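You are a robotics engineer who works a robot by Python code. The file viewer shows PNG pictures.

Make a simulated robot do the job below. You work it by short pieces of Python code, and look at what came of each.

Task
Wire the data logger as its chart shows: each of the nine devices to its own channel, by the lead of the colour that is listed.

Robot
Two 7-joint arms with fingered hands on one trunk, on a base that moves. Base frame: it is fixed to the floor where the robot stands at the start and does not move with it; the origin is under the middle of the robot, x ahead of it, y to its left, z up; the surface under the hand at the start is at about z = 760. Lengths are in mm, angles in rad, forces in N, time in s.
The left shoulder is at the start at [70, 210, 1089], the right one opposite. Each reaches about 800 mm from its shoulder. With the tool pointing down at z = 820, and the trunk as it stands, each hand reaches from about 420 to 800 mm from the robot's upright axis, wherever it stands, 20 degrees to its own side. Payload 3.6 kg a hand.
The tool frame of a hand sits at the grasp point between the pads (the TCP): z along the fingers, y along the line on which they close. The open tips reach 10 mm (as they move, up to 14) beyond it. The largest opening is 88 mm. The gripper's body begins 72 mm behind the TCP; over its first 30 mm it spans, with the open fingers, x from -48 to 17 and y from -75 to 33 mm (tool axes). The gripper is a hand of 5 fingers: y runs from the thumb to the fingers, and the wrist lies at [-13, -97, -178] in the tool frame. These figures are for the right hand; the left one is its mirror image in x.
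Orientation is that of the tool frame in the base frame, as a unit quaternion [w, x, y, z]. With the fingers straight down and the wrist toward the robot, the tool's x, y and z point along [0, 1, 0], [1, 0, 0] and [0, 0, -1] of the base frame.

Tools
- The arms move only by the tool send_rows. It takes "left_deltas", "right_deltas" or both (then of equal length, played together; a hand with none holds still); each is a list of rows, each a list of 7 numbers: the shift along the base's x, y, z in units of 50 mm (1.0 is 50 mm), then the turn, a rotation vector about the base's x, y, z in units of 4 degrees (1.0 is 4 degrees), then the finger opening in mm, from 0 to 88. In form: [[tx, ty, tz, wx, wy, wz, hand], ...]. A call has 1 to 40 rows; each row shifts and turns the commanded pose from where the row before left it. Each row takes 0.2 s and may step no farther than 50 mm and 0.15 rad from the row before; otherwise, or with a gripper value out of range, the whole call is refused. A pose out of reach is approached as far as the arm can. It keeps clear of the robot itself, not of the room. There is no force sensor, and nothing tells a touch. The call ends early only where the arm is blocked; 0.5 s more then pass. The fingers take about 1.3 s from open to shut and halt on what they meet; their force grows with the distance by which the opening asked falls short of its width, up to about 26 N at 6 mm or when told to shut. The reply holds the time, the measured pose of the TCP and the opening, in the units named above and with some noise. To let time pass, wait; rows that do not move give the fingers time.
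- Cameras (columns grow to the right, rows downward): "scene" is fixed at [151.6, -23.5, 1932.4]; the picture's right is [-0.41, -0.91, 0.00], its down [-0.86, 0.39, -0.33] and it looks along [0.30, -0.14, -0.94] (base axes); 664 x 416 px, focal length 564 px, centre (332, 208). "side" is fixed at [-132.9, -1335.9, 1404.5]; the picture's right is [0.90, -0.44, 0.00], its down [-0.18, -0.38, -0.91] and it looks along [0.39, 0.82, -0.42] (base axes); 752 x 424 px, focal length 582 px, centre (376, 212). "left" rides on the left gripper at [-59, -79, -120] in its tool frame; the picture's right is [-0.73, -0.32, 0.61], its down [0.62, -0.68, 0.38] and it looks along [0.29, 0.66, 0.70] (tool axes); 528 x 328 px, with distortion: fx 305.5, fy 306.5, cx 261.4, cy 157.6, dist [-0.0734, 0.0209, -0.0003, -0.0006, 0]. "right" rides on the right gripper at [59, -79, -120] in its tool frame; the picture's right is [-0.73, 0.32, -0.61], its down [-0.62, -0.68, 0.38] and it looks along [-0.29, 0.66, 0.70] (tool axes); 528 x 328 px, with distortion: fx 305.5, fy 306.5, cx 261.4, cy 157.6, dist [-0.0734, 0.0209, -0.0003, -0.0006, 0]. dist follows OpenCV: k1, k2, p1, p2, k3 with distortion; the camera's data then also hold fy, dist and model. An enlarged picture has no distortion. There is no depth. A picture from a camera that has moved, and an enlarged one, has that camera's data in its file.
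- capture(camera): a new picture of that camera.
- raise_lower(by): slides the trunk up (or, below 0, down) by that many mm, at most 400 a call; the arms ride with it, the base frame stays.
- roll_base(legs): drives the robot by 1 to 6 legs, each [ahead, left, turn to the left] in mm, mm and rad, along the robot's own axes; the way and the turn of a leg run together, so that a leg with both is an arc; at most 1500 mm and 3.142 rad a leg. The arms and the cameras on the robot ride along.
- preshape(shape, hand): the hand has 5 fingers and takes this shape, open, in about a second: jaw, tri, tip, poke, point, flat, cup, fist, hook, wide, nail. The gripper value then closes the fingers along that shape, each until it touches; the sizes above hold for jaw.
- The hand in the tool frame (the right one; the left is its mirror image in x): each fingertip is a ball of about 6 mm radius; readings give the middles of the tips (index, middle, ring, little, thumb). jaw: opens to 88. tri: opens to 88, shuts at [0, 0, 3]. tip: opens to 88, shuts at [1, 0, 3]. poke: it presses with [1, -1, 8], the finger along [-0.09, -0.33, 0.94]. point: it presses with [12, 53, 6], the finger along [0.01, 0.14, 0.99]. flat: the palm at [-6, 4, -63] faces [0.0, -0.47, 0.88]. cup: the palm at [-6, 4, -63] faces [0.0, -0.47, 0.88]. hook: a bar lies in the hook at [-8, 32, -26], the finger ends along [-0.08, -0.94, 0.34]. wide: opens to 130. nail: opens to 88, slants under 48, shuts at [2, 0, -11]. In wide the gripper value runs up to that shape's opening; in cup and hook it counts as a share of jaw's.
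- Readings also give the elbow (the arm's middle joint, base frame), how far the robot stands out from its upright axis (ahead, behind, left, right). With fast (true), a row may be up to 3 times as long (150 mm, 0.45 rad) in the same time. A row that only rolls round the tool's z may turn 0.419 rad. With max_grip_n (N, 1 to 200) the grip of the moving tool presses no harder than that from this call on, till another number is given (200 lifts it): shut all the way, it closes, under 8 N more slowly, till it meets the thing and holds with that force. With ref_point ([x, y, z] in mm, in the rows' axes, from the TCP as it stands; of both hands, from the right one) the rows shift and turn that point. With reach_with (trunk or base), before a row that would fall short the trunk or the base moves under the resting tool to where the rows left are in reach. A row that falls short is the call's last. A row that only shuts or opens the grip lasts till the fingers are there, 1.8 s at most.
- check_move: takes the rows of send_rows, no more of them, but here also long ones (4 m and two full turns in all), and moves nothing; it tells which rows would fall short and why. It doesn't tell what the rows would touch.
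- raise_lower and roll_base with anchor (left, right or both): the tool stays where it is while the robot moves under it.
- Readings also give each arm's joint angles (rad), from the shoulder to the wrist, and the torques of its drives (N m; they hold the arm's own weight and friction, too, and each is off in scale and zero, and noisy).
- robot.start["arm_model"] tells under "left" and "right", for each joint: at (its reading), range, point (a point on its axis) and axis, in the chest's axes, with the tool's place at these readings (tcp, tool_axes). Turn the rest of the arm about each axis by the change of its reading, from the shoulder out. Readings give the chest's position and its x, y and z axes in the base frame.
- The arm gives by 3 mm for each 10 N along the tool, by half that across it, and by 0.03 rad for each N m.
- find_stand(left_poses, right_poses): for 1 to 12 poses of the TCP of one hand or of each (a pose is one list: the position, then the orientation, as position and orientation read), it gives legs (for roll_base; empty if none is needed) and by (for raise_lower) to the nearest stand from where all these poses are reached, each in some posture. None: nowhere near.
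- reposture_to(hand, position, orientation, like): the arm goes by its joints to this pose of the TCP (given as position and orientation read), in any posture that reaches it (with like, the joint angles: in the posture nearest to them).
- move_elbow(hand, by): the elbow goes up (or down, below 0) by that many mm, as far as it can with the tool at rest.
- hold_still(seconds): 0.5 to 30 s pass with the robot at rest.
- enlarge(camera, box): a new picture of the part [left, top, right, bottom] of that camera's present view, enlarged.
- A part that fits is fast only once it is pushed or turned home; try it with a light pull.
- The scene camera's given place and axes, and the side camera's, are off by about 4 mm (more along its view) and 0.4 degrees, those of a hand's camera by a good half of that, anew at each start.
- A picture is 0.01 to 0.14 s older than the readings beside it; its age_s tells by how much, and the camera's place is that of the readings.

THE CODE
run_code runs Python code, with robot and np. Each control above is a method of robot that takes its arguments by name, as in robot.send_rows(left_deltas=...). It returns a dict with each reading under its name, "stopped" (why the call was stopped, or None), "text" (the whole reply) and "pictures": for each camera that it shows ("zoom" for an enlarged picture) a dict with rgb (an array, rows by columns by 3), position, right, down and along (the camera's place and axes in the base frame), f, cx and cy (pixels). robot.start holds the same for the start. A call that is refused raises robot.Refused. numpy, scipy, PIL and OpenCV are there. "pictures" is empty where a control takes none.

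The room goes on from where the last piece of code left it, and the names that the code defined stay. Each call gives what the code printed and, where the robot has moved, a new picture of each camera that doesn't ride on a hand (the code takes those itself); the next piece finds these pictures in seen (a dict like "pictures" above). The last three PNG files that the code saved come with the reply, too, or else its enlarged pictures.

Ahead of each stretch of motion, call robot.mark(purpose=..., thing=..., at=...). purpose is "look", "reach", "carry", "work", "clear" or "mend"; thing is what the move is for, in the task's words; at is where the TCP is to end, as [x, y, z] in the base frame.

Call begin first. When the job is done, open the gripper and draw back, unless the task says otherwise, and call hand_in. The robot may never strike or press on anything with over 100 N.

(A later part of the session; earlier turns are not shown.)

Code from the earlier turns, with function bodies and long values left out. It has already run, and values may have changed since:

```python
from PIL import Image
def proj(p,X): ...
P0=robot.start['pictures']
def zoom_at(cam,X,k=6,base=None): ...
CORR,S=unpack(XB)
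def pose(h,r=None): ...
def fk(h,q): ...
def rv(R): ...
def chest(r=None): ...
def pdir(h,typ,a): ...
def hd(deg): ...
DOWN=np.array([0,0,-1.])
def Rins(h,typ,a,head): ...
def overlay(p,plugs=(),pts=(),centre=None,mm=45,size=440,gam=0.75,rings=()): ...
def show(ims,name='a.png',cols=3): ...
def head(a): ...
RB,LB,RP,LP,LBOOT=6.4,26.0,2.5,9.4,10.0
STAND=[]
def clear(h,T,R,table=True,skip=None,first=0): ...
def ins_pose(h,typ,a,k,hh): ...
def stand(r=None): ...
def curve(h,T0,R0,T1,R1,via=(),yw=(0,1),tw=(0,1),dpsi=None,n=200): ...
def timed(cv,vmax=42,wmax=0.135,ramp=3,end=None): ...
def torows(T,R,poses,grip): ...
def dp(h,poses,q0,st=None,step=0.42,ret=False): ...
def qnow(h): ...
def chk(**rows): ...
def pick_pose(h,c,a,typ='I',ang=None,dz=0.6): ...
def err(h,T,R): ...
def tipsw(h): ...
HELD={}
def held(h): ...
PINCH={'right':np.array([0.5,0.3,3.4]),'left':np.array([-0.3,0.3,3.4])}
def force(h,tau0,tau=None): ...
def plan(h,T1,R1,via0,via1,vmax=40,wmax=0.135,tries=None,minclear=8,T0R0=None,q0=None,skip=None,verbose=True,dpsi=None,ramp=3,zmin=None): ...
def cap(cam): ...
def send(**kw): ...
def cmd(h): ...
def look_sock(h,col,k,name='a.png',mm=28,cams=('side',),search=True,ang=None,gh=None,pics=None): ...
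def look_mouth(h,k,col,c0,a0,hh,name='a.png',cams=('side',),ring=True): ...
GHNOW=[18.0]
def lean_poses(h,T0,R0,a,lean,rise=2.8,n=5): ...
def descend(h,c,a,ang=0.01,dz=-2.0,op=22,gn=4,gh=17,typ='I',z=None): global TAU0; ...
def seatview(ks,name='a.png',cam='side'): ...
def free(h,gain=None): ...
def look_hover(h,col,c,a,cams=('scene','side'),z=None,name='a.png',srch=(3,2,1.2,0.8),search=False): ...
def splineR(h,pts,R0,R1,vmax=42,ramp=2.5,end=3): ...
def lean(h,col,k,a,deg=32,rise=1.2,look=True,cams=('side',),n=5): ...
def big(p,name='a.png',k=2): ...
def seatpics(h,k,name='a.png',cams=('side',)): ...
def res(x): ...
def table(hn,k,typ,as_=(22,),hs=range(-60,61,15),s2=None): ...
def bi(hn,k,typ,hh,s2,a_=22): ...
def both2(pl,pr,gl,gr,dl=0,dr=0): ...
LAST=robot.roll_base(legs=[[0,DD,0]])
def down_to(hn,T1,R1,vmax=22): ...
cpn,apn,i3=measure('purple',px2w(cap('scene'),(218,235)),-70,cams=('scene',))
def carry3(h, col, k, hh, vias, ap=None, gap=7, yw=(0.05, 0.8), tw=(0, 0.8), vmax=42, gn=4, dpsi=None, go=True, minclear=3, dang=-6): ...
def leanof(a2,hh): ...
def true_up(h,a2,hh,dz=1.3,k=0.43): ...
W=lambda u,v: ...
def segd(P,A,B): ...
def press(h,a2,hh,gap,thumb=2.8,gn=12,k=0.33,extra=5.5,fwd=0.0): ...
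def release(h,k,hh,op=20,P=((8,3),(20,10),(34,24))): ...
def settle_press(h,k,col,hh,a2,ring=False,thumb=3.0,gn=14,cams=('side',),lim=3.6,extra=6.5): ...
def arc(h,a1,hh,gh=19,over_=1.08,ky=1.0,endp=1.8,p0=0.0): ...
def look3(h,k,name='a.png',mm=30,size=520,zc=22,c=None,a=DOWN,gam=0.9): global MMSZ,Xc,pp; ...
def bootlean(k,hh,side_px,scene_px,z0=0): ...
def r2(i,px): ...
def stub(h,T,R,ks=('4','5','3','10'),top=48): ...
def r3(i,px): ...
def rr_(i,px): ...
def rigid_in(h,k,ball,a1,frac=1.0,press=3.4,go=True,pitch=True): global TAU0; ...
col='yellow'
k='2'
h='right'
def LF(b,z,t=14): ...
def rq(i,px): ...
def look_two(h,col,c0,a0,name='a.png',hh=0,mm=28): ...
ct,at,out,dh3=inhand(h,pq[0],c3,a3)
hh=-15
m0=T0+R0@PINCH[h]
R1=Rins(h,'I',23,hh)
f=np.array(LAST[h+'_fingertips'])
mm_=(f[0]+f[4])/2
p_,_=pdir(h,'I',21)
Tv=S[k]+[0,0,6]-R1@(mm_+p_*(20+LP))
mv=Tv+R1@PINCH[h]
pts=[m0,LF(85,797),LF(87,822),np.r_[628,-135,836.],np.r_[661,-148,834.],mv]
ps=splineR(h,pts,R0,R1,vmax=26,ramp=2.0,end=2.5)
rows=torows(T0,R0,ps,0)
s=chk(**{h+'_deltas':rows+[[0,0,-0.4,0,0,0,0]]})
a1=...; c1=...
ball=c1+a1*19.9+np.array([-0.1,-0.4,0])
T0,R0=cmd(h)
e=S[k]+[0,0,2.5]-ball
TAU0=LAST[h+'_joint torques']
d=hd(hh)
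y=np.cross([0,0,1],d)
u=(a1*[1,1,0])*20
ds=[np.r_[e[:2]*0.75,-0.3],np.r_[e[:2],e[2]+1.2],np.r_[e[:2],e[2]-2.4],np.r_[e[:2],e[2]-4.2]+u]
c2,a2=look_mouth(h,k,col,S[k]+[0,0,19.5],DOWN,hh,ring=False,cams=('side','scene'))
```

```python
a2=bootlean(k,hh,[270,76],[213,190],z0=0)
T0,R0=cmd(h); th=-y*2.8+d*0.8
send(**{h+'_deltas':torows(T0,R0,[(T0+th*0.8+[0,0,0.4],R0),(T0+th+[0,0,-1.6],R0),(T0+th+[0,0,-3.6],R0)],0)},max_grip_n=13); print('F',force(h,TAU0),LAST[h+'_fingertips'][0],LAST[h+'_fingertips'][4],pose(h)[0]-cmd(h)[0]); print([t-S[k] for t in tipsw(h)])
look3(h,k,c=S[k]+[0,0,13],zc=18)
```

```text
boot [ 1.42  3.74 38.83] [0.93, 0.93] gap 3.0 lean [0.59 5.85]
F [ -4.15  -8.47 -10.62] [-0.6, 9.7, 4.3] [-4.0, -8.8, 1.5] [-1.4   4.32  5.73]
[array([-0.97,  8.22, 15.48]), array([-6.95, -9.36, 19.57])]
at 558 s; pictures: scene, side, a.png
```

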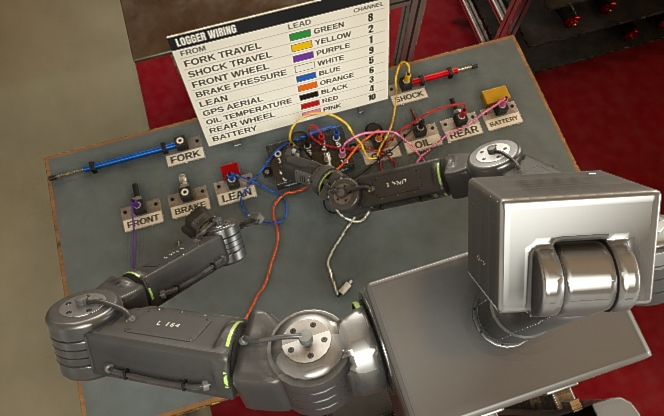

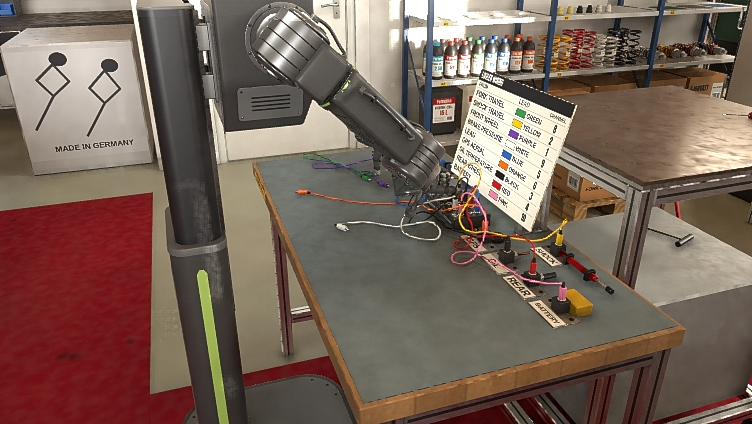

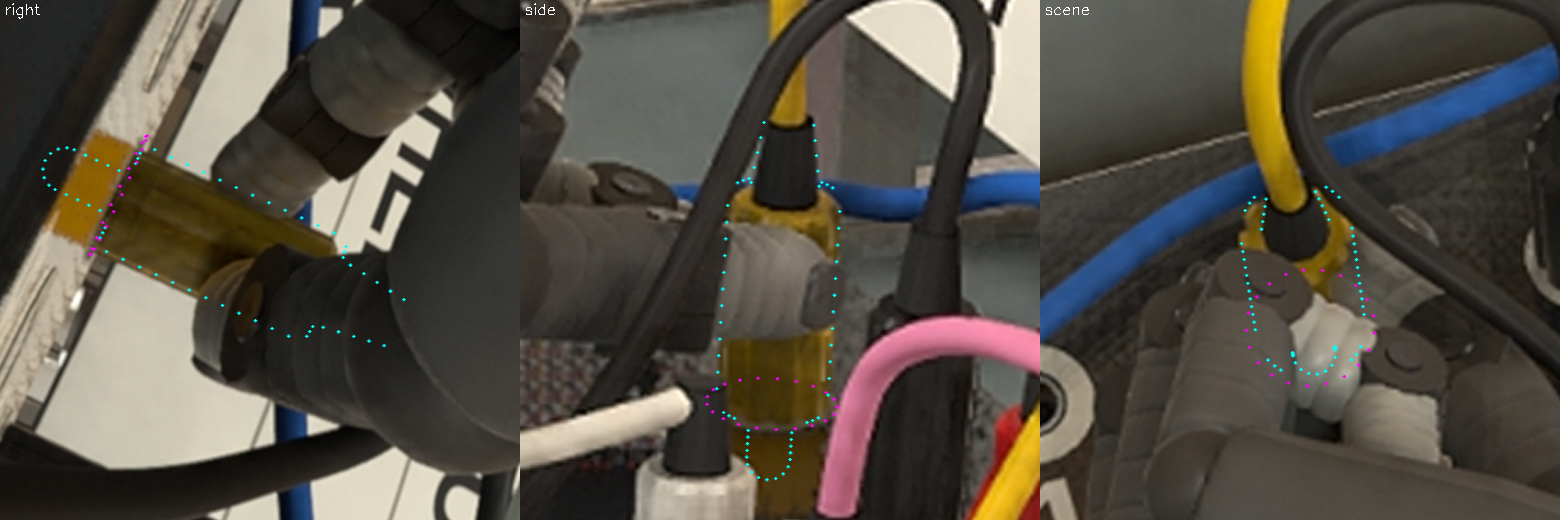

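```python
d=hd(hh); T0,R0=cmd(h); Ta=pose(h)[0]+[0,0,0.5]; Ps=[Ta,Ta]+[Ta-d*b+[0,0,u] for b,u in ((8,4),(20,16),(36,38),(58,64))]
Ts=Ps[-1]; qs=dp(h,[(p,R0) for p in Ps],qnow(h),ret=True); print(qs[0]); ps_=P0['side']
print('targets',[proj(ps_,X).round(0).tolist() for X in (S['8'],S['1'],S['brake'],S['fork'],[325,110,766],[385,-150,766],[555,154,766])])
for Tr,ap,hh_ in (([330,-470,900],45,0),([300,-520,900],45,0),([270,-560,900],55,0),([300,-420,900],40,20),([250,-600,880],60,-10),([330,-620,860],50,0)):
    Rr=Rins(h,'I',ap,hh_); Tr=np.array(Tr,float); pl=plan(h,Tr,Rr,np.array([-60,-10,40.]),np.array([40,30,30.]),T0R0=(Ts,R0),q0=qs[1][-1,:7],verbose=False,tries=[(0,0,0)])
    if pl is None: print(Tr,None); continue
    r_=dp(h,pl,qs[1][-1,:7],ret=True); el=r_[1][-1,7:10]; W=Tr+Rr@np.array([-13,-97,-178]); print(Tr,len(pl),round(r_[0],2) if np.isscalar(r_[0]) else r_[0],'elbow',el.round(0),'px tcp,wrist,elbow',[proj(ps_,X).round(0).tolist() for X in (Tr,W,el)])
```

```text
(0.47, 0.52)
targets [[450.0, 204.0], [454.0, 192.0], [414.0, 169.0], [454.0, 166.0], [298.0, 193.0], [356.0, 226.0], [366.0, 175.0]]
no path
[ 330. -470.  900.] None
[ 300. -520.  900.] 16 (0.02, 9.73) elbow [ -83. -500. 1065.] px tcp,wrist,elbow [[395.0, 250.0], [357.0, 215.0], [156.0, 199.0]]
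[ 270. -560.  900.] 17 (0.01, 13.61) elbow [ -88. -543. 1094.] px tcp,wrist,elbow [[390.0, 264.0], [365.0, 215.0], [153.0, 193.0]]
[ 300. -420.  900.] 14 (0.03, 8.94) elbow [ -64. -600. 1107.] px tcp,wrist,elbow [[371.0, 228.0], [358.0, 203.0], [176.0, 195.0]]
[ 250. -600.  880.] 18 (0.02, 10.8) elbow [ 226. -730. 1320.] px tcp,wrist,elbow [[391.0, 288.0], [359.0, 233.0], [428.0, 22.0]]
[ 330. -620.  860.] 17 (0.21, 3.68) elbow [ 182. -742. 1293.] px tcp,wrist,elbow [[437.0, 293.0], [414.0, 257.0], [398.0, 51.0]]
at 558 s; pictures: none, as the robot has not moved
```

```python
for Tr,ap,hh_ in (([560,-450,1060],15,-10),([520,-520,1080],15,-10),([520,-600,1080],20,-10),([480,-650,1050],25,-10),([560,-560,1120],10,-10),([400,-760,900],45,-20),([330,-760,900],50,-30)):
    Rr=Rins(h,'I',ap,hh_); Tr=np.array(Tr,float); pl=plan(h,Tr,Rr,np.array([-40,-10,50.]),np.array([10,60,-20.]),T0R0=(Ts,R0),q0=qs[1][-1,:7],verbose=False,tries=[(0,0,0)])
    if pl is None: print(Tr,None); continue
    r_=dp(h,pl,qs[1][-1,:7],ret=True); el=r_[1][-1,7:10]; W=Tr+Rr@np.array([-13,-97,-178]); print(Tr,len(pl),r_[0],'elbow',el.round(0),'px tcp,wrist,elbow',[proj(ps_,X).round(0).tolist() for X in (Tr,W,el)])
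```

```text
[ 560. -450. 1060.] 12 (0.1, 2.82) elbow [ 164. -717. 1119.] px tcp,wrist,elbow [[497.0, 136.0], [436.0, 127.0], [375.0, 189.0]]
[ 520. -520. 1080.] 14 (0.03, 7.81) elbow [  75. -716. 1144.] px tcp,wrist,elbow [[504.0, 138.0], [438.0, 129.0], [307.0, 182.0]]
[ 520. -600. 1080.] 16 (0.1, 4.41) elbow [ 110. -597.  990.] px tcp,wrist,elbow [[533.0, 151.0], [471.0, 134.0], [307.0, 247.0]]
[ 480. -650. 1050.] 17 (0.1, 4.47) elbow [  23. -711. 1197.] px tcp,wrist,elbow [[531.0, 181.0], [471.0, 159.0], [260.0, 144.0]]
[ 560. -560. 1120.] 15 (0.11, 3.87) elbow [ 104. -736. 1193.] px tcp,wrist,elbow [[538.0, 120.0], [473.0, 117.0], [335.0, 144.0]]
[ 400. -760.  900.] 20 (0.24, 3.4) elbow [  14. -655. 1082.] px tcp,wrist,elbow [[525.0, 305.0], [473.0, 263.0], [249.0, 218.0]]
[ 330. -760.  900.] 20 (0.13, 4.41) elbow [ -32. -604. 1070.] px tcp,wrist,elbow [[488.0, 316.0], [420.0, 261.0], [206.0, 218.0]]
at 558 s; pictures: none, as the robot has not moved
```

```python
Rr=Rins(h,'I',45,-18); Tr=np.array([400,-745,905.])
pl=plan(h,Tr,Rr,np.array([-70,-10,70.]),np.array([10,90,40.]),T0R0=(Ts,R0),q0=qs[1][-1,:7],tries=[(0,0,0)],vmax=46,ramp=1.5)
al=[(p,R0) for p in Ps]+pl; print([clear(h,*p,skip=k)[0] for p in al]); rows=torows(T0,R0,al,22); s=chk(**{h+'_deltas':rows}); print(s)
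if s.endswith('every row is in reach'):
    robot.mark(purpose='clear',thing='plug in channel 2',at=Tr.tolist()); send(**{h+'_deltas':rows},max_grip_n=9); err(h,Tr,Rr); HELD.pop(h,None); free(h); STAND.append(k)
    seatview(['2','9','3','4','5','10'],'a.png')
    Xw=np.array([600,-140,790.]); p4=[zoom_at('side',Xw,2.6),zoom_at('scene',Xw,2.2)]
    show([overlay(p,[],centre=Xw,mm=240,size=780,gam=0.8) for p in p4],'b.png')
```

```text
right rows 16 dp (0.09, 5.04) clear (88.8, 'plug 9', 7, 0) (0, 0, 0) (0, 0.7)
[7.4, 7.4, 12.3, 22.2, 41.8, 68.3, 75.9, 88.8, 103.4, 117.0, 134.2, 153.5, 161.3, 167.3, 169.7, 168.8, 166.9, 163.9, 159.5, 153.0, 143.0, 135.9]
every row is in reach
right t=563.0 pos err [ 1.3 -0.5 -1.4] rot err deg [0.36 0.22 0.09] open 23.8 q [ 0.27  1.78 -1.32  1.74 -2.56 -0.64  2.69] m=0.31 chest z 1252.6
reading - commanded [ 1.3 -0.5 -1.4] [0.36 0.22 0.09]
at 563 s; pictures: scene, side, a.png, b.png
```

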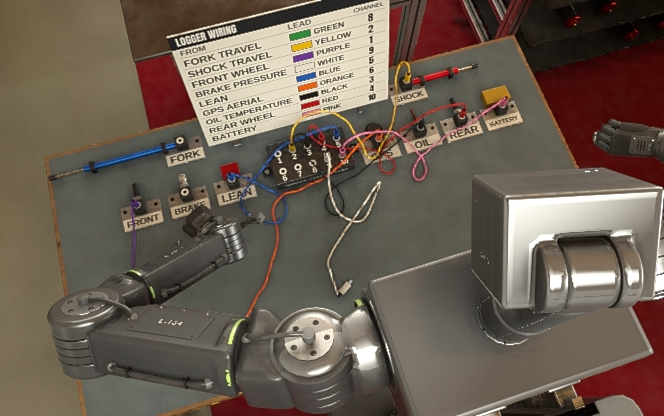

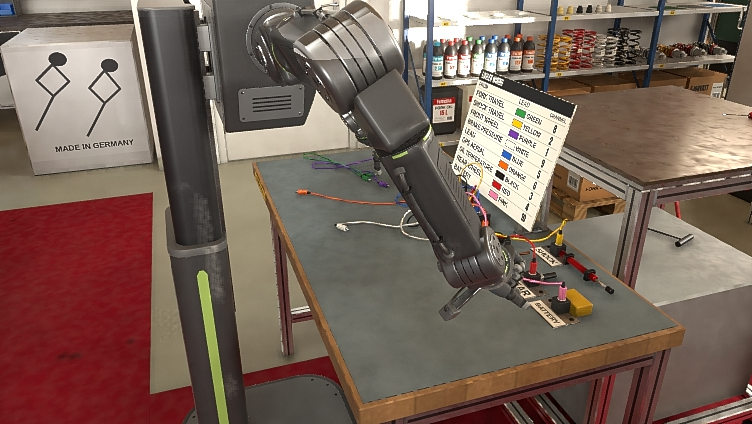

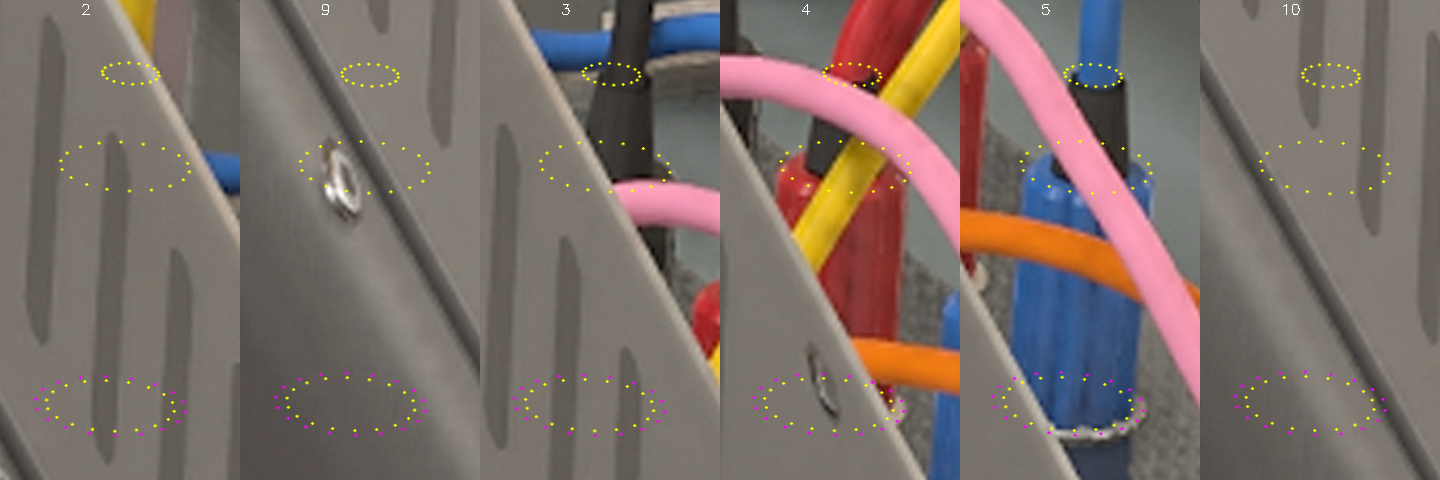

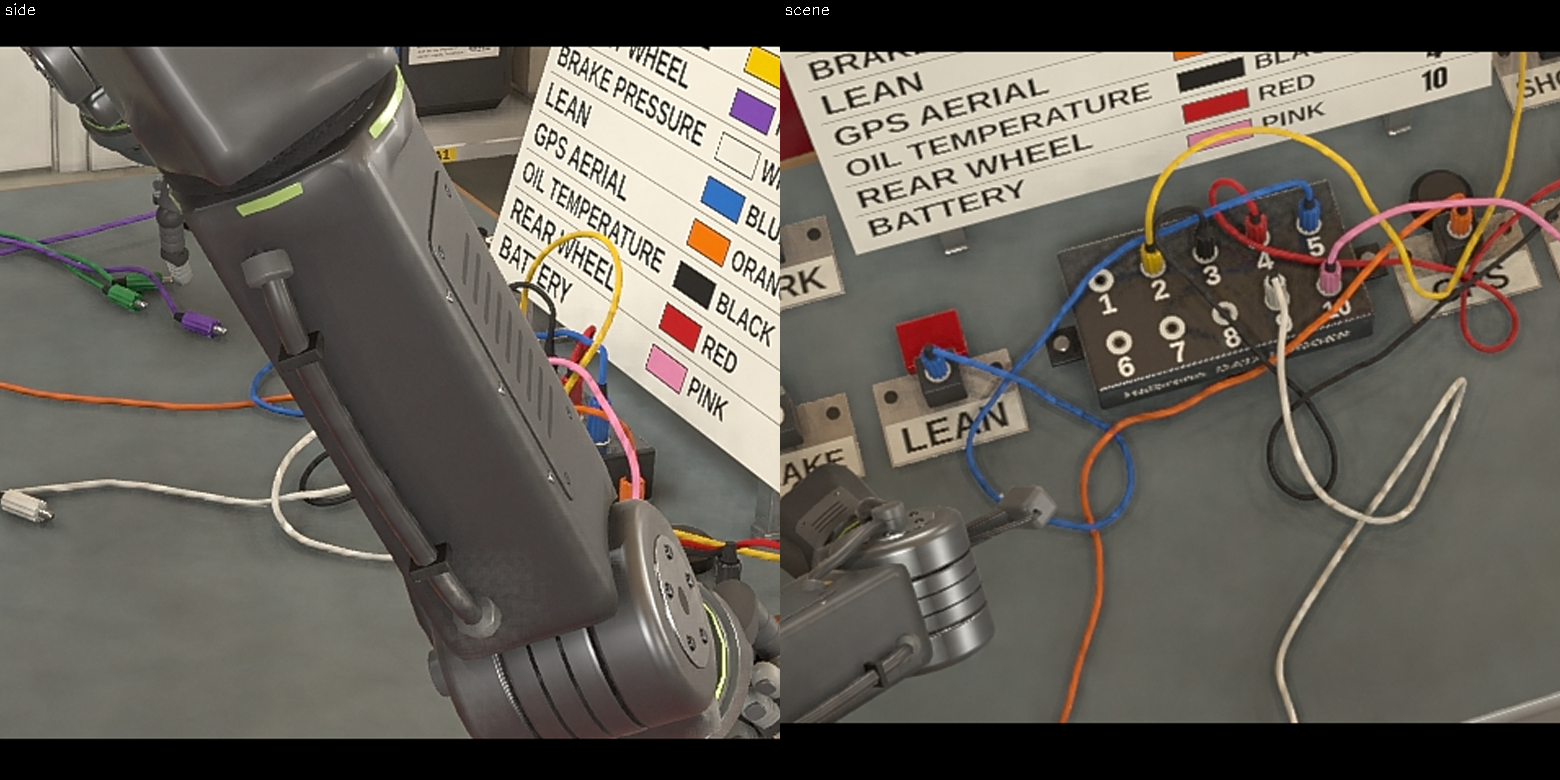

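```python
print(LAST['right_elbow'])
robot.mark(purpose='clear',thing='right arm, out of the side view of the logger',at=pose('right')[0].round(0).tolist())
LAST=robot.move_elbow(hand='right',by=-210); print(LAST['stopped'],LAST['right_elbow'],np.round(LAST['right_joint angles'],2),LAST['right_position'],LAST['chest position']); print(LAST['text'][:300])
```

```text
[119.6, -748.9, 1288.4]
None [99.3, -741.3, 1274.1] [ 0.72  1.78 -1.68  1.74 -2.76 -0.59  2.84] [401.5, -745.7, 903.7] [113.2, -226.0, 1251.8]
time: 564.2
left_position: [570.5, 62.2, 809.8]
left_orientation: [-0.003, 0.565, 0.825, 0.001]
left_gripper_width: 22.6
left_shape: tip
left_fingertips: [[0.1, 17.4, 2.7], [7.9, -2.5, -39.8], [20.2, -6.0, -45.4], [30.4, -7.3, -51.5], [-1.3, -18.4, 2.5]]
left_joint angles: [1.138, 1.159, -2.002, 1.9
at 564 s; pictures: scene, side
```

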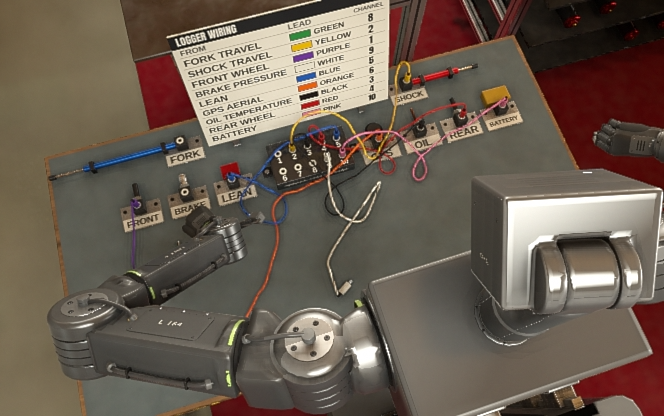

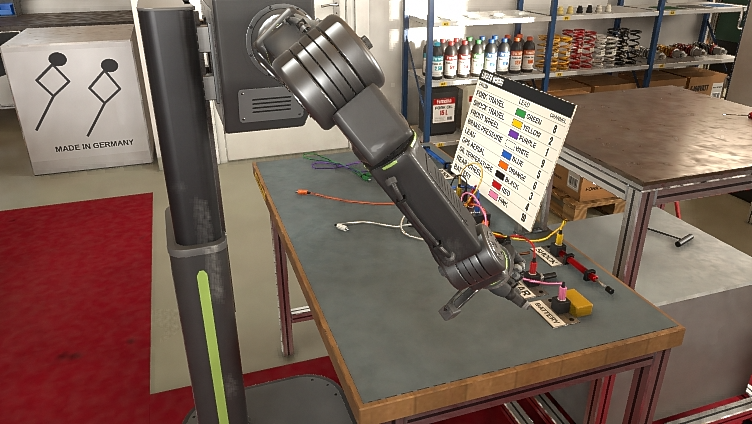

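```python
RNG=np.array(robot.start['arm_model']['right']['range']); print(RNG.T)
def follow(h,poses,q):
    cp,cR=chest(); q=q.copy(); rg=np.array(robot.start['arm_model'][h]['range']); mm=9
    for T,R in poses:
        Tl=cR.T@(T-cp); Rl=cR.T@R
        for it in range(6):
            t,Rq,P,W=fk(h,q); J=np.vstack([np.cross(W,t-P).T/300,W.T]); e=np.r_[(Tl-t)/300,rv(Rl@Rq.T)]; q=q+J.T@np.linalg.solve(J@J.T+1e-4*np.eye(6),e)
        mm=min(mm,(q-rg[:,0]).min(),(rg[:,1]-q).min())
    t,Rq,P,W=fk(h,q); return q,mm,cp+P@cR.T
T0,R0=cmd('right')
for Tr,ap,hh_ in (([250,-745,905],45,-18),([250,-745,905],55,-40),([220,-780,905],60,-50),([230,-720,930],45,-40),([200,-800,900],45,-60),([250,-820,880],50,-50),([260,-700,905],60,-20),([240,-760,900],70,-30)):
    Rr=Rins('right','I',ap,hh_); pl=timed(curve('right',T0,R0,np.array(Tr,float),Rr),vmax=44,wmax=0.145,ramp=2)
    q,mm,P=follow('right',pl,qnow('right')); s=chk(right_deltas=torows(T0,R0,pl,22))
    print(Tr,ap,hh_,len(pl),q.round(2),round(mm,2),'elbow',P[3].round(0),'px elbow,wrist,tcp',[proj(ps_,X).round(0).tolist() for X in (P[3],P[5],Tr)],s[-40:])
```

```text
[[-1.15 -0.4  -2.57  0.03 -2.86 -1.41 -3.  ]
 [ 2.97  2.57  2.57  2.51  2.86  1.41  3.  ]]
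[250, -745, 905] 45 -18 6 [ 0.74  1.99 -2.04  1.8  -2.63 -0.87  2.49] 0.12 elbow [  45. -722. 1314.] px elbow,wrist,tcp [[274.0, 37.0], [363.0, 283.0], [436.0, 322.0]] every row is in reach
[250, -745, 905] 55 -40 6 [ 0.81  2.1  -2.05  2.   -2.41 -0.53  2.62] 0.12 elbow [  21. -707. 1329.] px elbow,wrist,tcp [[246.0, 22.0], [356.0, 253.0], [436.0, 322.0]] every row is in reach
[220, -780, 905] 60 -50 7 [ 0.77  2.12 -2.04  1.92 -2.37 -0.56  2.78] 0.12 elbow [  21. -704. 1337.] px elbow,wrist,tcp [[245.0, 13.0], [346.0, 260.0], [431.0, 341.0]] every row is in reach
[230, -720, 930] 45 -40 6 [ 0.94  2.25 -2.22  2.13 -2.33 -0.58  2.3 ] 0.13 elbow [ -23. -677. 1336.] px elbow,wrist,tcp [[197.0, 14.0], [313.0, 241.0], [416.0, 302.0]] every row is in reach
[200, -800, 900] 45 -60 8 [ 1.1   2.22 -2.35  1.94 -2.   -0.58  2.23] 0.13 elbow [ -31. -680. 1305.] px elbow,wrist,tcp [[193.0, 45.0], [307.0, 276.0], [426.0, 356.0]] every row is in reach
[250, -820, 880] 50 -50 7 [ 0.91  1.98 -2.17  1.76 -2.16 -0.64  2.51] 0.12 elbow [  35. -721. 1296.] px elbow,wrist,tcp [[266.0, 55.0], [363.0, 295.0], [464.0, 366.0]] every row is in reach
[260, -700, 905] 60 -20 5 [ 0.59  2.04 -1.81  2.01 -2.8  -0.6   2.85] 0.05 elbow [  56. -719. 1338.] px elbow,wrist,tcp [[282.0, 13.0], [383.0, 243.0], [427.0, 304.0]] every row is in reach
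[240, -760, 900] 70 -30 6 [ 0.47  2.   -1.72  1.8  -2.84 -0.7   3.17] -0.19 elbow [  73. -725. 1338.] px elbow,wrist,tcp [[299.0, 12.0], [401.0, 259.0], [436.0, 332.0]] every row is in reach
at 564 s; pictures: scene, side
```

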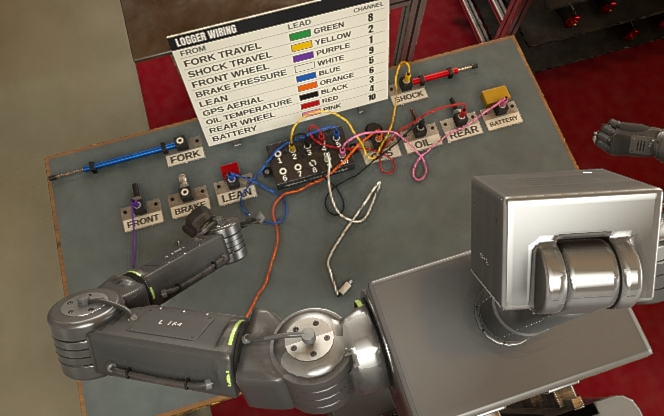

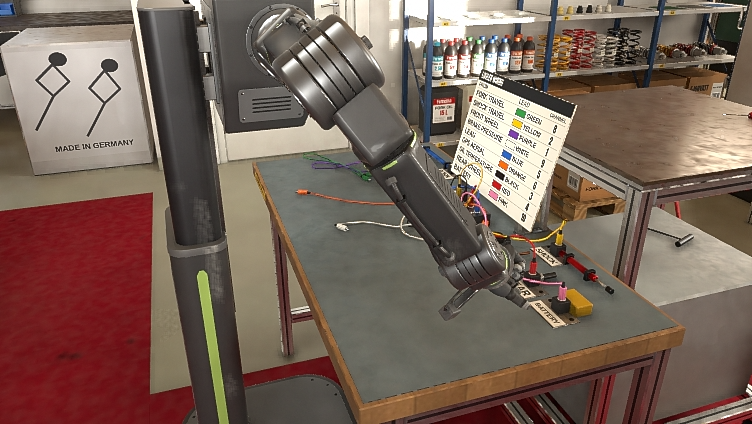

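```python
Tr=np.array([205,-795,905.]); Rr=Rins('right','I',45,-58); pl=timed(curve('right',T0,R0,Tr,Rr),vmax=44,wmax=0.145,ramp=2)
robot.mark(purpose='clear',thing='right arm, out of the side view of the logger',at=Tr.tolist())
send(right_deltas=torows(T0,R0,pl,22)); err('right',Tr,Rr); free('right')
seatview(['2','9','3','4','5','10'],'a.png')
h='left'; col='purple'; k='1'; print(pose(h)[0],cmd(h)[0],stand())
ch,ah,cw,aw=look_hover(h,col,cpn,hd(-69),cams=('side',),search=True,name='b.png')
```

```text
right t=566.3 pos err [-0.2  0.6  3.9] rot err deg [ 0.13  0.01 -0.1 ] open 23.8 q [ 0.88  2.11 -2.28  1.96 -1.85 -0.73  2.15] m=0.28 chest z 1256.1
reading - commanded [-0.2  0.6  3.9] [ 0.13  0.01 -0.1 ]
[570.8  60.3 812.3] [569.81  62.36 810.24] (np.float64(113.2), np.float64(-225.3), np.float64(-0.1133404511270231), np.float64(1256.1))
hand [568.64  58.69 766.49] -68.1 [44] moved [-0.84 -0.2  -0.  ]
fixed [569.99  58.66 766.45] -74.4 [56]
at 566 s; pictures: scene, side, a.png, b.png
```

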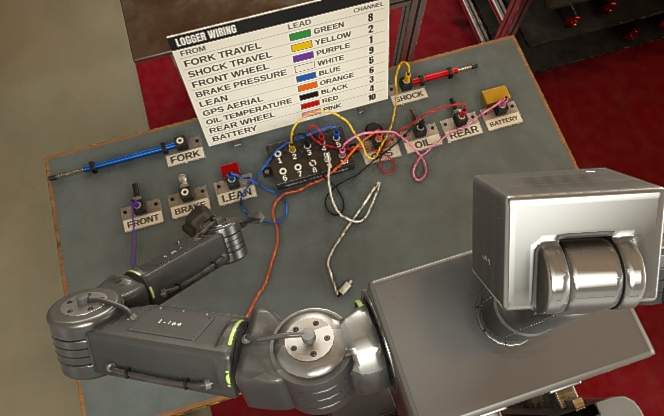

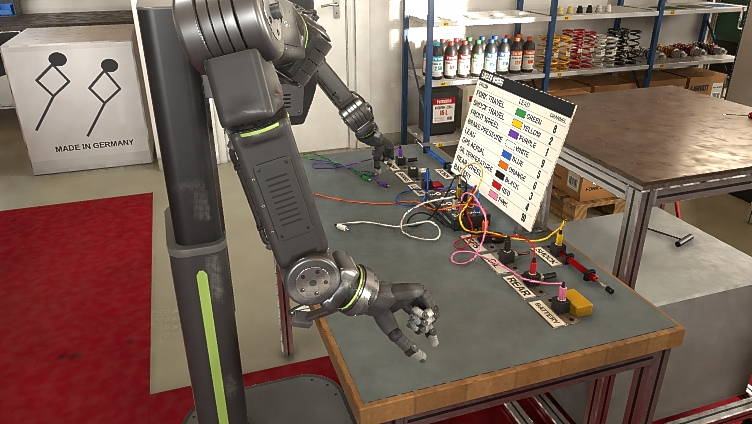

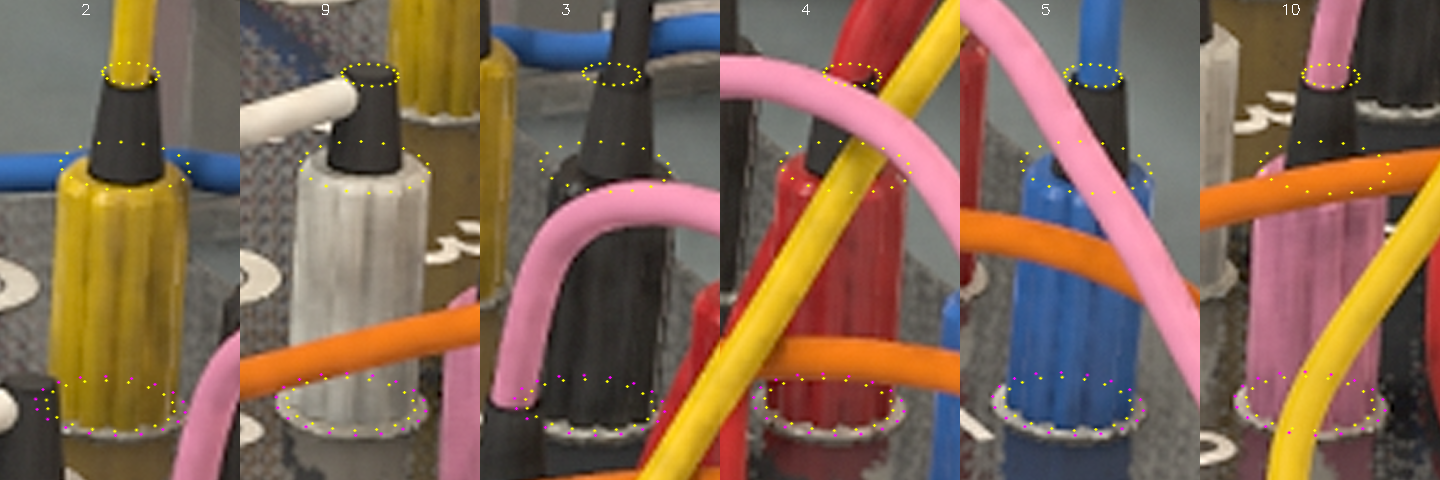

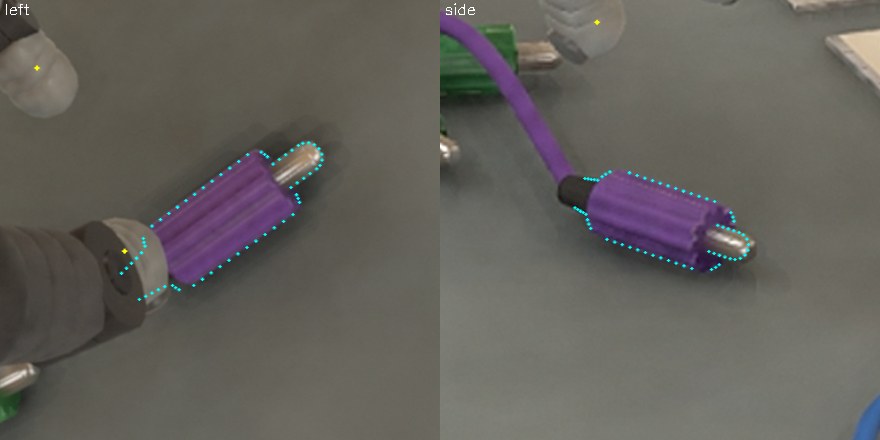

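```python
X=np.array([490,210,770.]); p6=zoom_at('side',X,5); im=overlay(p6,[],centre=X,mm=150,size=1000,gam=0.75)[220:780]; Image.fromarray(im).save('a.png')
big(cap('left'),'b.png',2)
table(h,k,'I',(22,),range(-35,21,5))
Tg,Rg=pick_pose(h,ch,ah,'I',0.01); lp=lean_poses(h,Tg,Rg,ah,31,rise=1,n=5); r_=dp(h,[cmd(h),(Tg+[0,0,15],Rg),(Tg,Rg)]+lp,qnow(h),ret=True); print(r_[0],r_[1][-1].round(2))
for hh_ in (-20,-10,0):
    Tv,Rv=ins_pose(h,'I',24,k,hh_); p2=plan(h,Tv+[0,0,16],Rv,np.array([0,0,90.]),-hd(hh_)*30+[0,0,45],T0R0=lp[-1],q0=r_[1][-1,:7],wmax=0.145,tries=[(0,0,0)],vmax=42)
```

```text
left 1 I 22 [(-35, 0.67, 9), (-30, 0.79, 9), (-25, 0.91, 9), (-20, 1.02, 9), (-15, 1.13, 7), (-10, 1.11, 6), (-5, 1.07, 4), (0, 1.04, 2), (5, 1.01, 0), (10, 0.99, -2), (15, 0.98, -4), (20, 0.92, -6)]
(0.49, 0.86) [   0.22    1.21   -1.13    1.72   -0.42   -0.41    2.51  276.53  247.95 1125.56    0.49]
left rows 23 dp (0.55, 3.03) clear (16.3, 'plug 2', 0, 20) (0, 0, 0) (0, 1)
left rows 22 dp (0.5, 2.39) clear (13.3, 'plug 2', 1, 19) (0, 0, 0) (0, 1)
left rows 21 dp (0.52, 2.31) clear (10.1, 'plug 2', 2, 18) (0, 0, 0) (0, 1)
at 566 s; pictures: a.png, b.png
```

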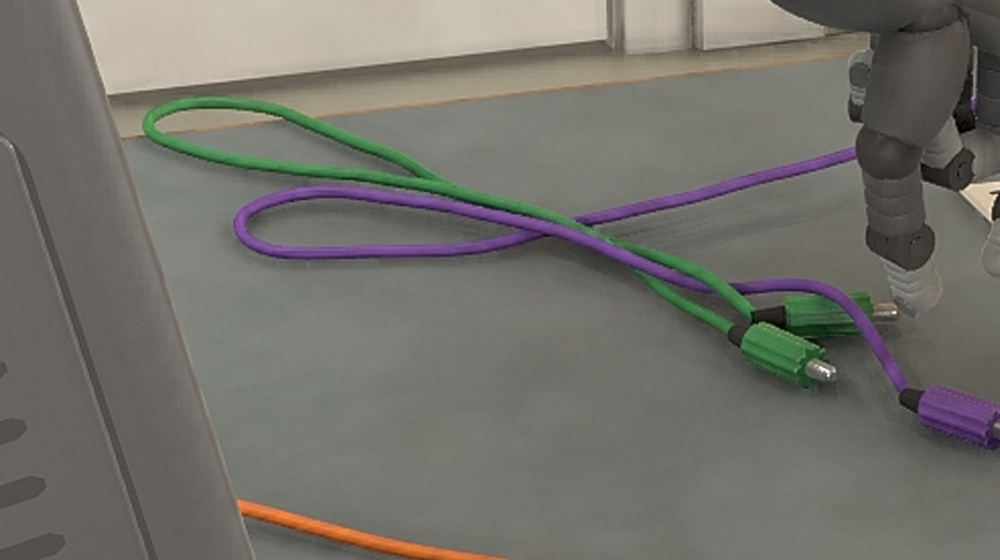

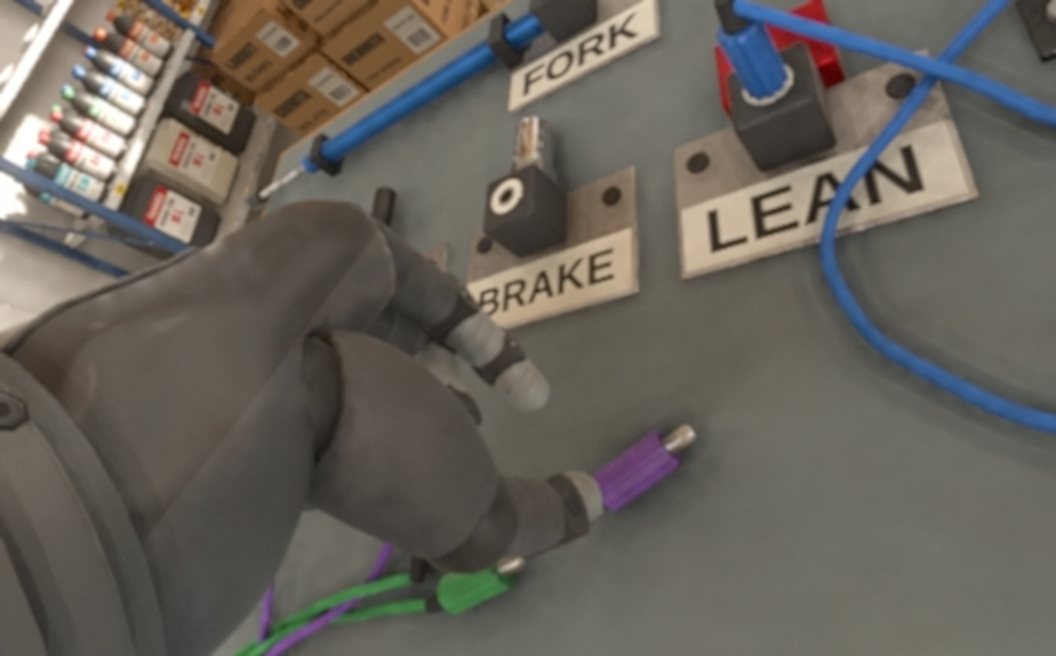

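```python
hh=-15; c=ch*0.7+cw*0.3; a=hd(-69)
Tg,Rg=pick_pose(h,c,a,'I',0.01); robot.mark(purpose='reach',thing='purple plug',at=Tg.round(0).tolist())
descend(h,c,a,op=21,gh=18.5,typ='I',dz=-2.0)
o=lean(h,col,k,a,31)
```

```text
left t=568.4 pos err [-0.98 -0.29  4.11] rot err deg [ 0.26 -0.03  0.19] open 3.4 q [ 1.03  1.08 -2.    1.83  0.13 -0.99  2.06] m=0.42 chest z 1256.1
F [-1.09  0.17 -3.68] [-0.2, 10.9, 3.7] [0.3, -11.3, 3.0]
left t=570.0 pos err [-1.57 -0.38  3.35] rot err deg [ 0.25 -0.04 -0.26] open 4.7 q [ 0.68  1.24 -1.72  1.71 -0.64 -0.47  2.88] m=0.13 chest z 1255.1
F [-7.23  4.44  2.7 ] [-1.3, 9.8, 4.1] [0.3, -11.3, 3.0]
in hand: outward 1.5, pinch above front 19.0, angle 17.1, tips apart 21.2, reading error [ 0.15  0.02 -0.26]
[21.5  2.6 18.9 -0.3 -0.4] [39] pitch 13.7
at 570 s; pictures: scene, side, a.png
```

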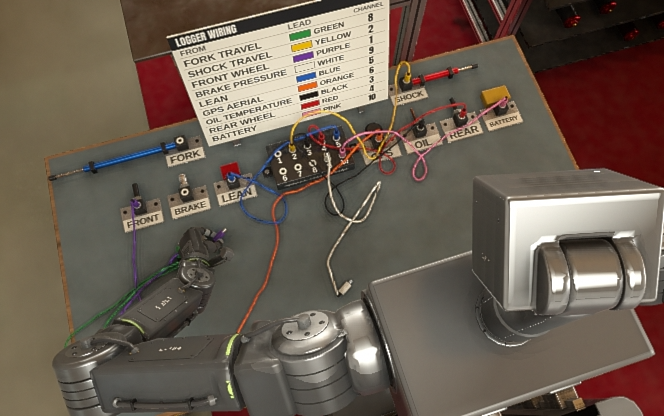

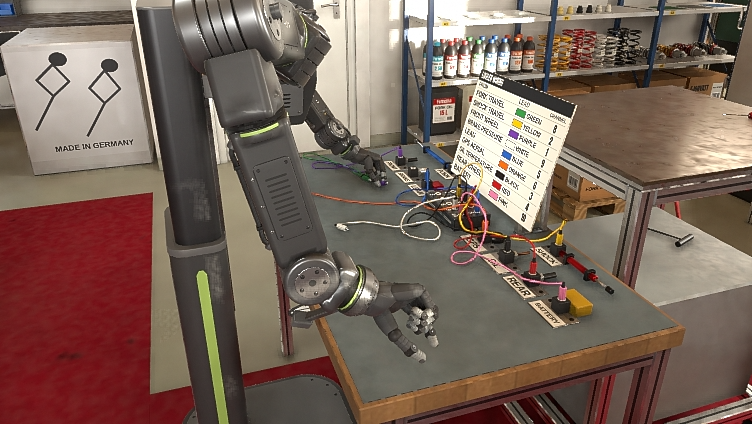

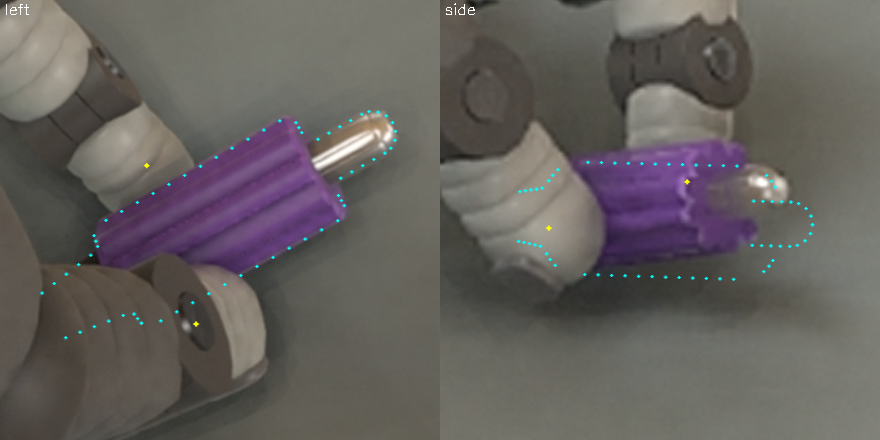

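```python
c0,a0=held(h); c2,a2,ct,at=look_two(h,col,c0,a0,hh=0); print('pitch',np.degrees(np.arcsin(a2[2])),'head',head(a2),[t.round(1) for t in tipsw(h)],clear(h,*pose(h)))
```

```text
[565.66  57.51 770.7 ] [ 0.29 -0.89  0.36] [-16.83  50.85] [36, 32]
in hand: outward 1.5, pinch above front 18.3, angle 10.0, tips apart 21.2, reading error [-0.69 -0.1   1.19]
skew -2.2
pitch 20.79587276593148 head -71.685400658777 [array([574.8,  65.7, 769. ]), array([554.4,  60. , 769. ])] (2.6, 'table', 7)
at 570 s; pictures: a.png
```

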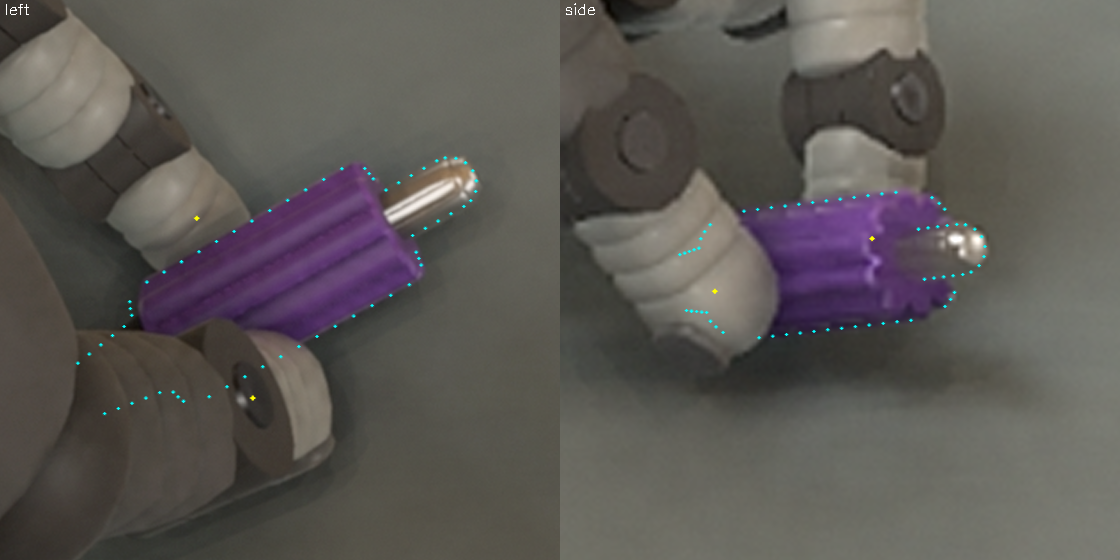

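```python
T0,R0=cmd(h); TAU0=LAST[h+'_joint torques']
send(**{h+'_deltas':torows(T0,R0,[(T0+[0,0,-3.2],R0),(T0+[0,0,-5.2],R0)],0)},max_grip_n=3); print('F',force(h,TAU0),LAST[h+'_fingertips'][0],LAST[h+'_fingertips'][4],pose(h)[0]-cmd(h)[0])
c2,a2,ct,at=look_two(h,col,np.r_[c2[:2],767],hd(-71)*0.998+[0,0,0.06],hh=0); print('pitch',np.degrees(np.arcsin(a2[2])),'head',head(a2),[t.round(1) for t in tipsw(h)])
```

```text
F [-2.74  1.43 -7.38] [-1.3, 9.8, 4.1] [-1.7, -10.5, 2.9] [-2.27 -0.08  7.25]
[565.75  57.05 770.31] [ 0.34 -0.9   0.28] [-19.72  51.38] [36, 31]
in hand: outward 1.1, pinch above front 18.6, angle 14.8, tips apart 20.3, reading error [-0.88 -0.11  1.48]
skew 0.3
pitch 16.157823655423524 head -68.99905611764072 [array([574.1,  66. , 767.7]), array([555. ,  59. , 768.8])]
at 571 s; pictures: scene, side, a.png
```

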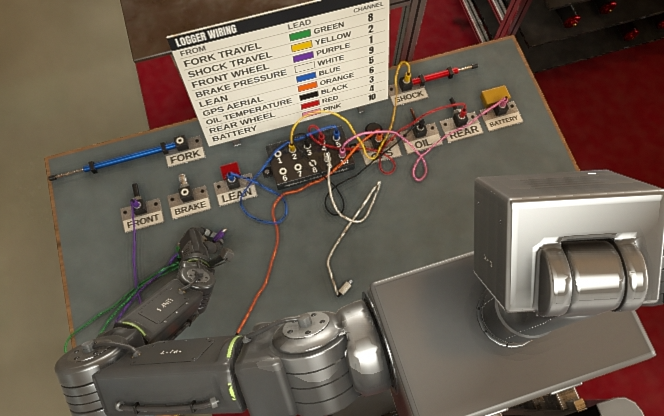

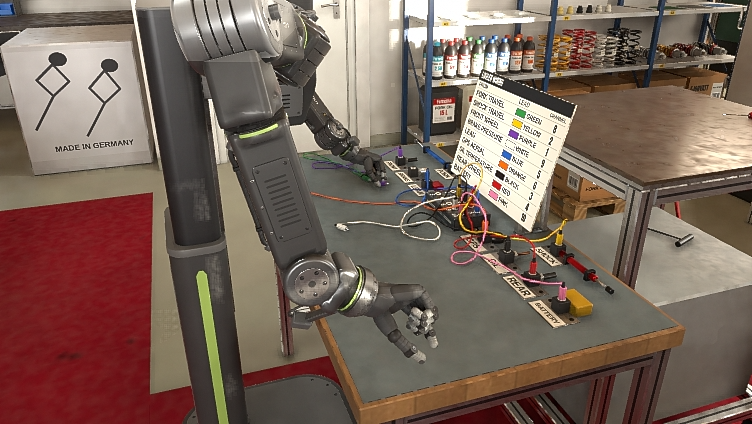

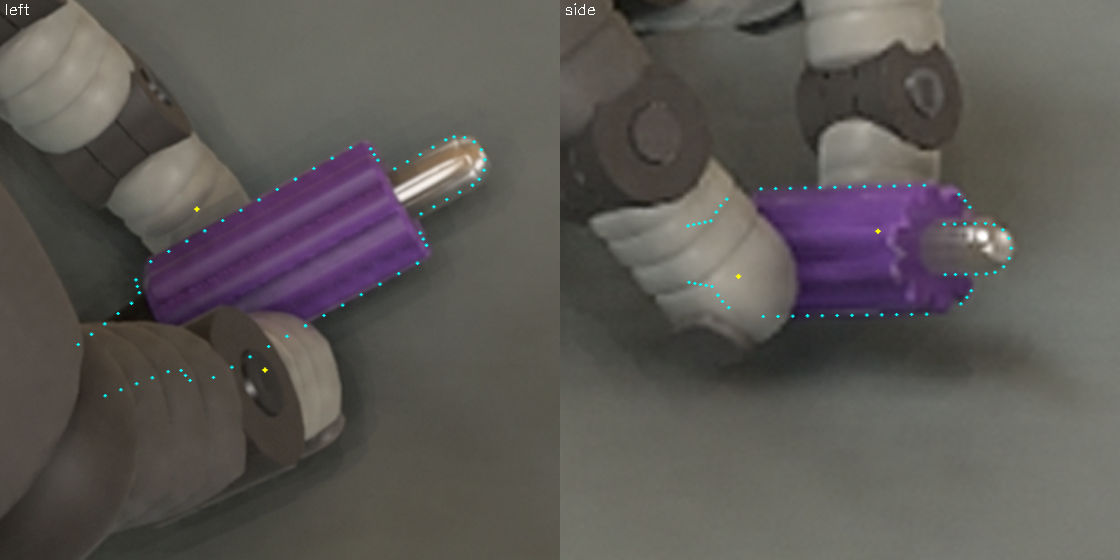

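```python
T0,R0=cmd(h); u=hd(-69)
send(**{h+'_deltas':torows(T0,R0,[(T0+u*2.5+[0,0,0.6],R0),(T0+u*5+[0,0,1.5],R0)],0)},max_grip_n=3); print('F',force(h,TAU0),LAST[h+'_fingertips'][0],LAST[h+'_fingertips'][4],pose(h)[0]-cmd(h)[0])
c2,a2,ct,at=look_two(h,col,np.r_[c2[:2],767.5]+u*4,hd(-70)*0.995+[0,0,0.1],hh=0); print('pitch',np.degrees(np.arcsin(a2[2])),'head',head(a2),[t.round(1) for t in tipsw(h)])
```

```text
F [ 2.3  -2.44 -6.32] [-1.3, 9.8, 4.1] [-0.5, -10.9, 1.9] [-2.16  3.49  4.85]
[567.01  56.51 769.  ] [ 0.33 -0.92  0.21] [-18.65  52.82] [38, 29]
in hand: outward 1.3, pinch above front 18.6, angle 18.6, tips apart 20.8, reading error [-0.92 -0.13  1.57]
skew -1.4
pitch 12.135440180585066 head -70.54801536965203 [array([576. ,  64.9, 766.8]), array([556. ,  59.2, 768.2])]
at 572 s; pictures: scene, side, a.png
```

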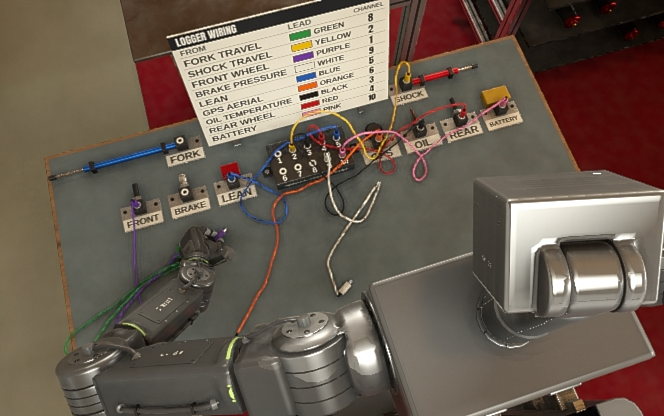

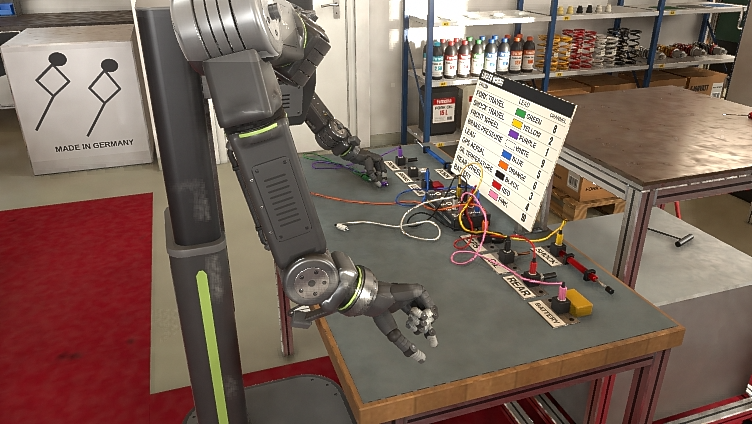

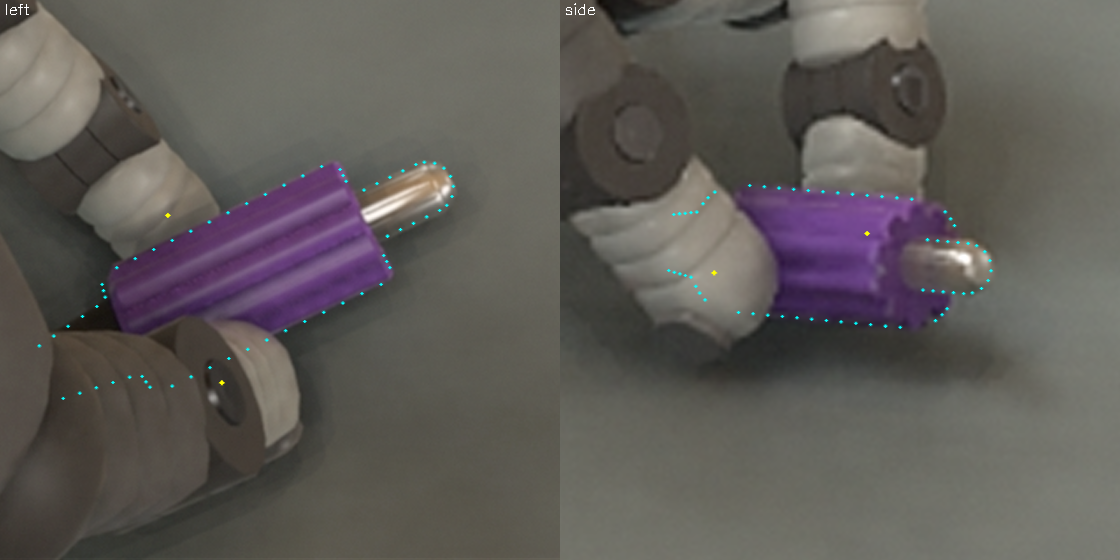

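```python
HELD[h]=(ct,at); hh=-16
ok=carry3(h,col,k,hh,lambda T0,Tv:[T0+[0,-5,110],Tv+[-100,25,110],Tv+[-42,6,0]],ap=20,dang=-5,gap=6,yw=(0.04,0.8),tw=(0.04,0.75))
if ok: c1,a1=look_sock(h,col,k,mm=30,search=True,cams=('side','scene'))
```

```text
24 (8.0, 'plug 2', 1, 21) every row is in reach
left t=577.1 pos err [-1.27  0.36 -1.69] rot err deg [ 0.02  0.24 -0.02] open 7.3 q [ 1.09  0.77 -2.08  1.4  -1.84 -0.59  1.75] m=0.48 chest z 1252.2
reading - commanded [-1.27  0.36 -1.69] [ 0.02  0.24 -0.02]
in hand: outward -0.2, pinch above front 18.5, angle -18.2, tips apart 20.7, reading error [ 0.67 -0.71  0.06]
search [-17.9   1.7  17.8   1.   -0. ] ring (array([-0.86,  1.66]), 0.52) [27, 23] tip - socket [-14.56   3.5   10.59] tilt 38.5 [-0.6   0.16 -0.78] skew 0.4
at 577 s; pictures: scene, side, a.png
```

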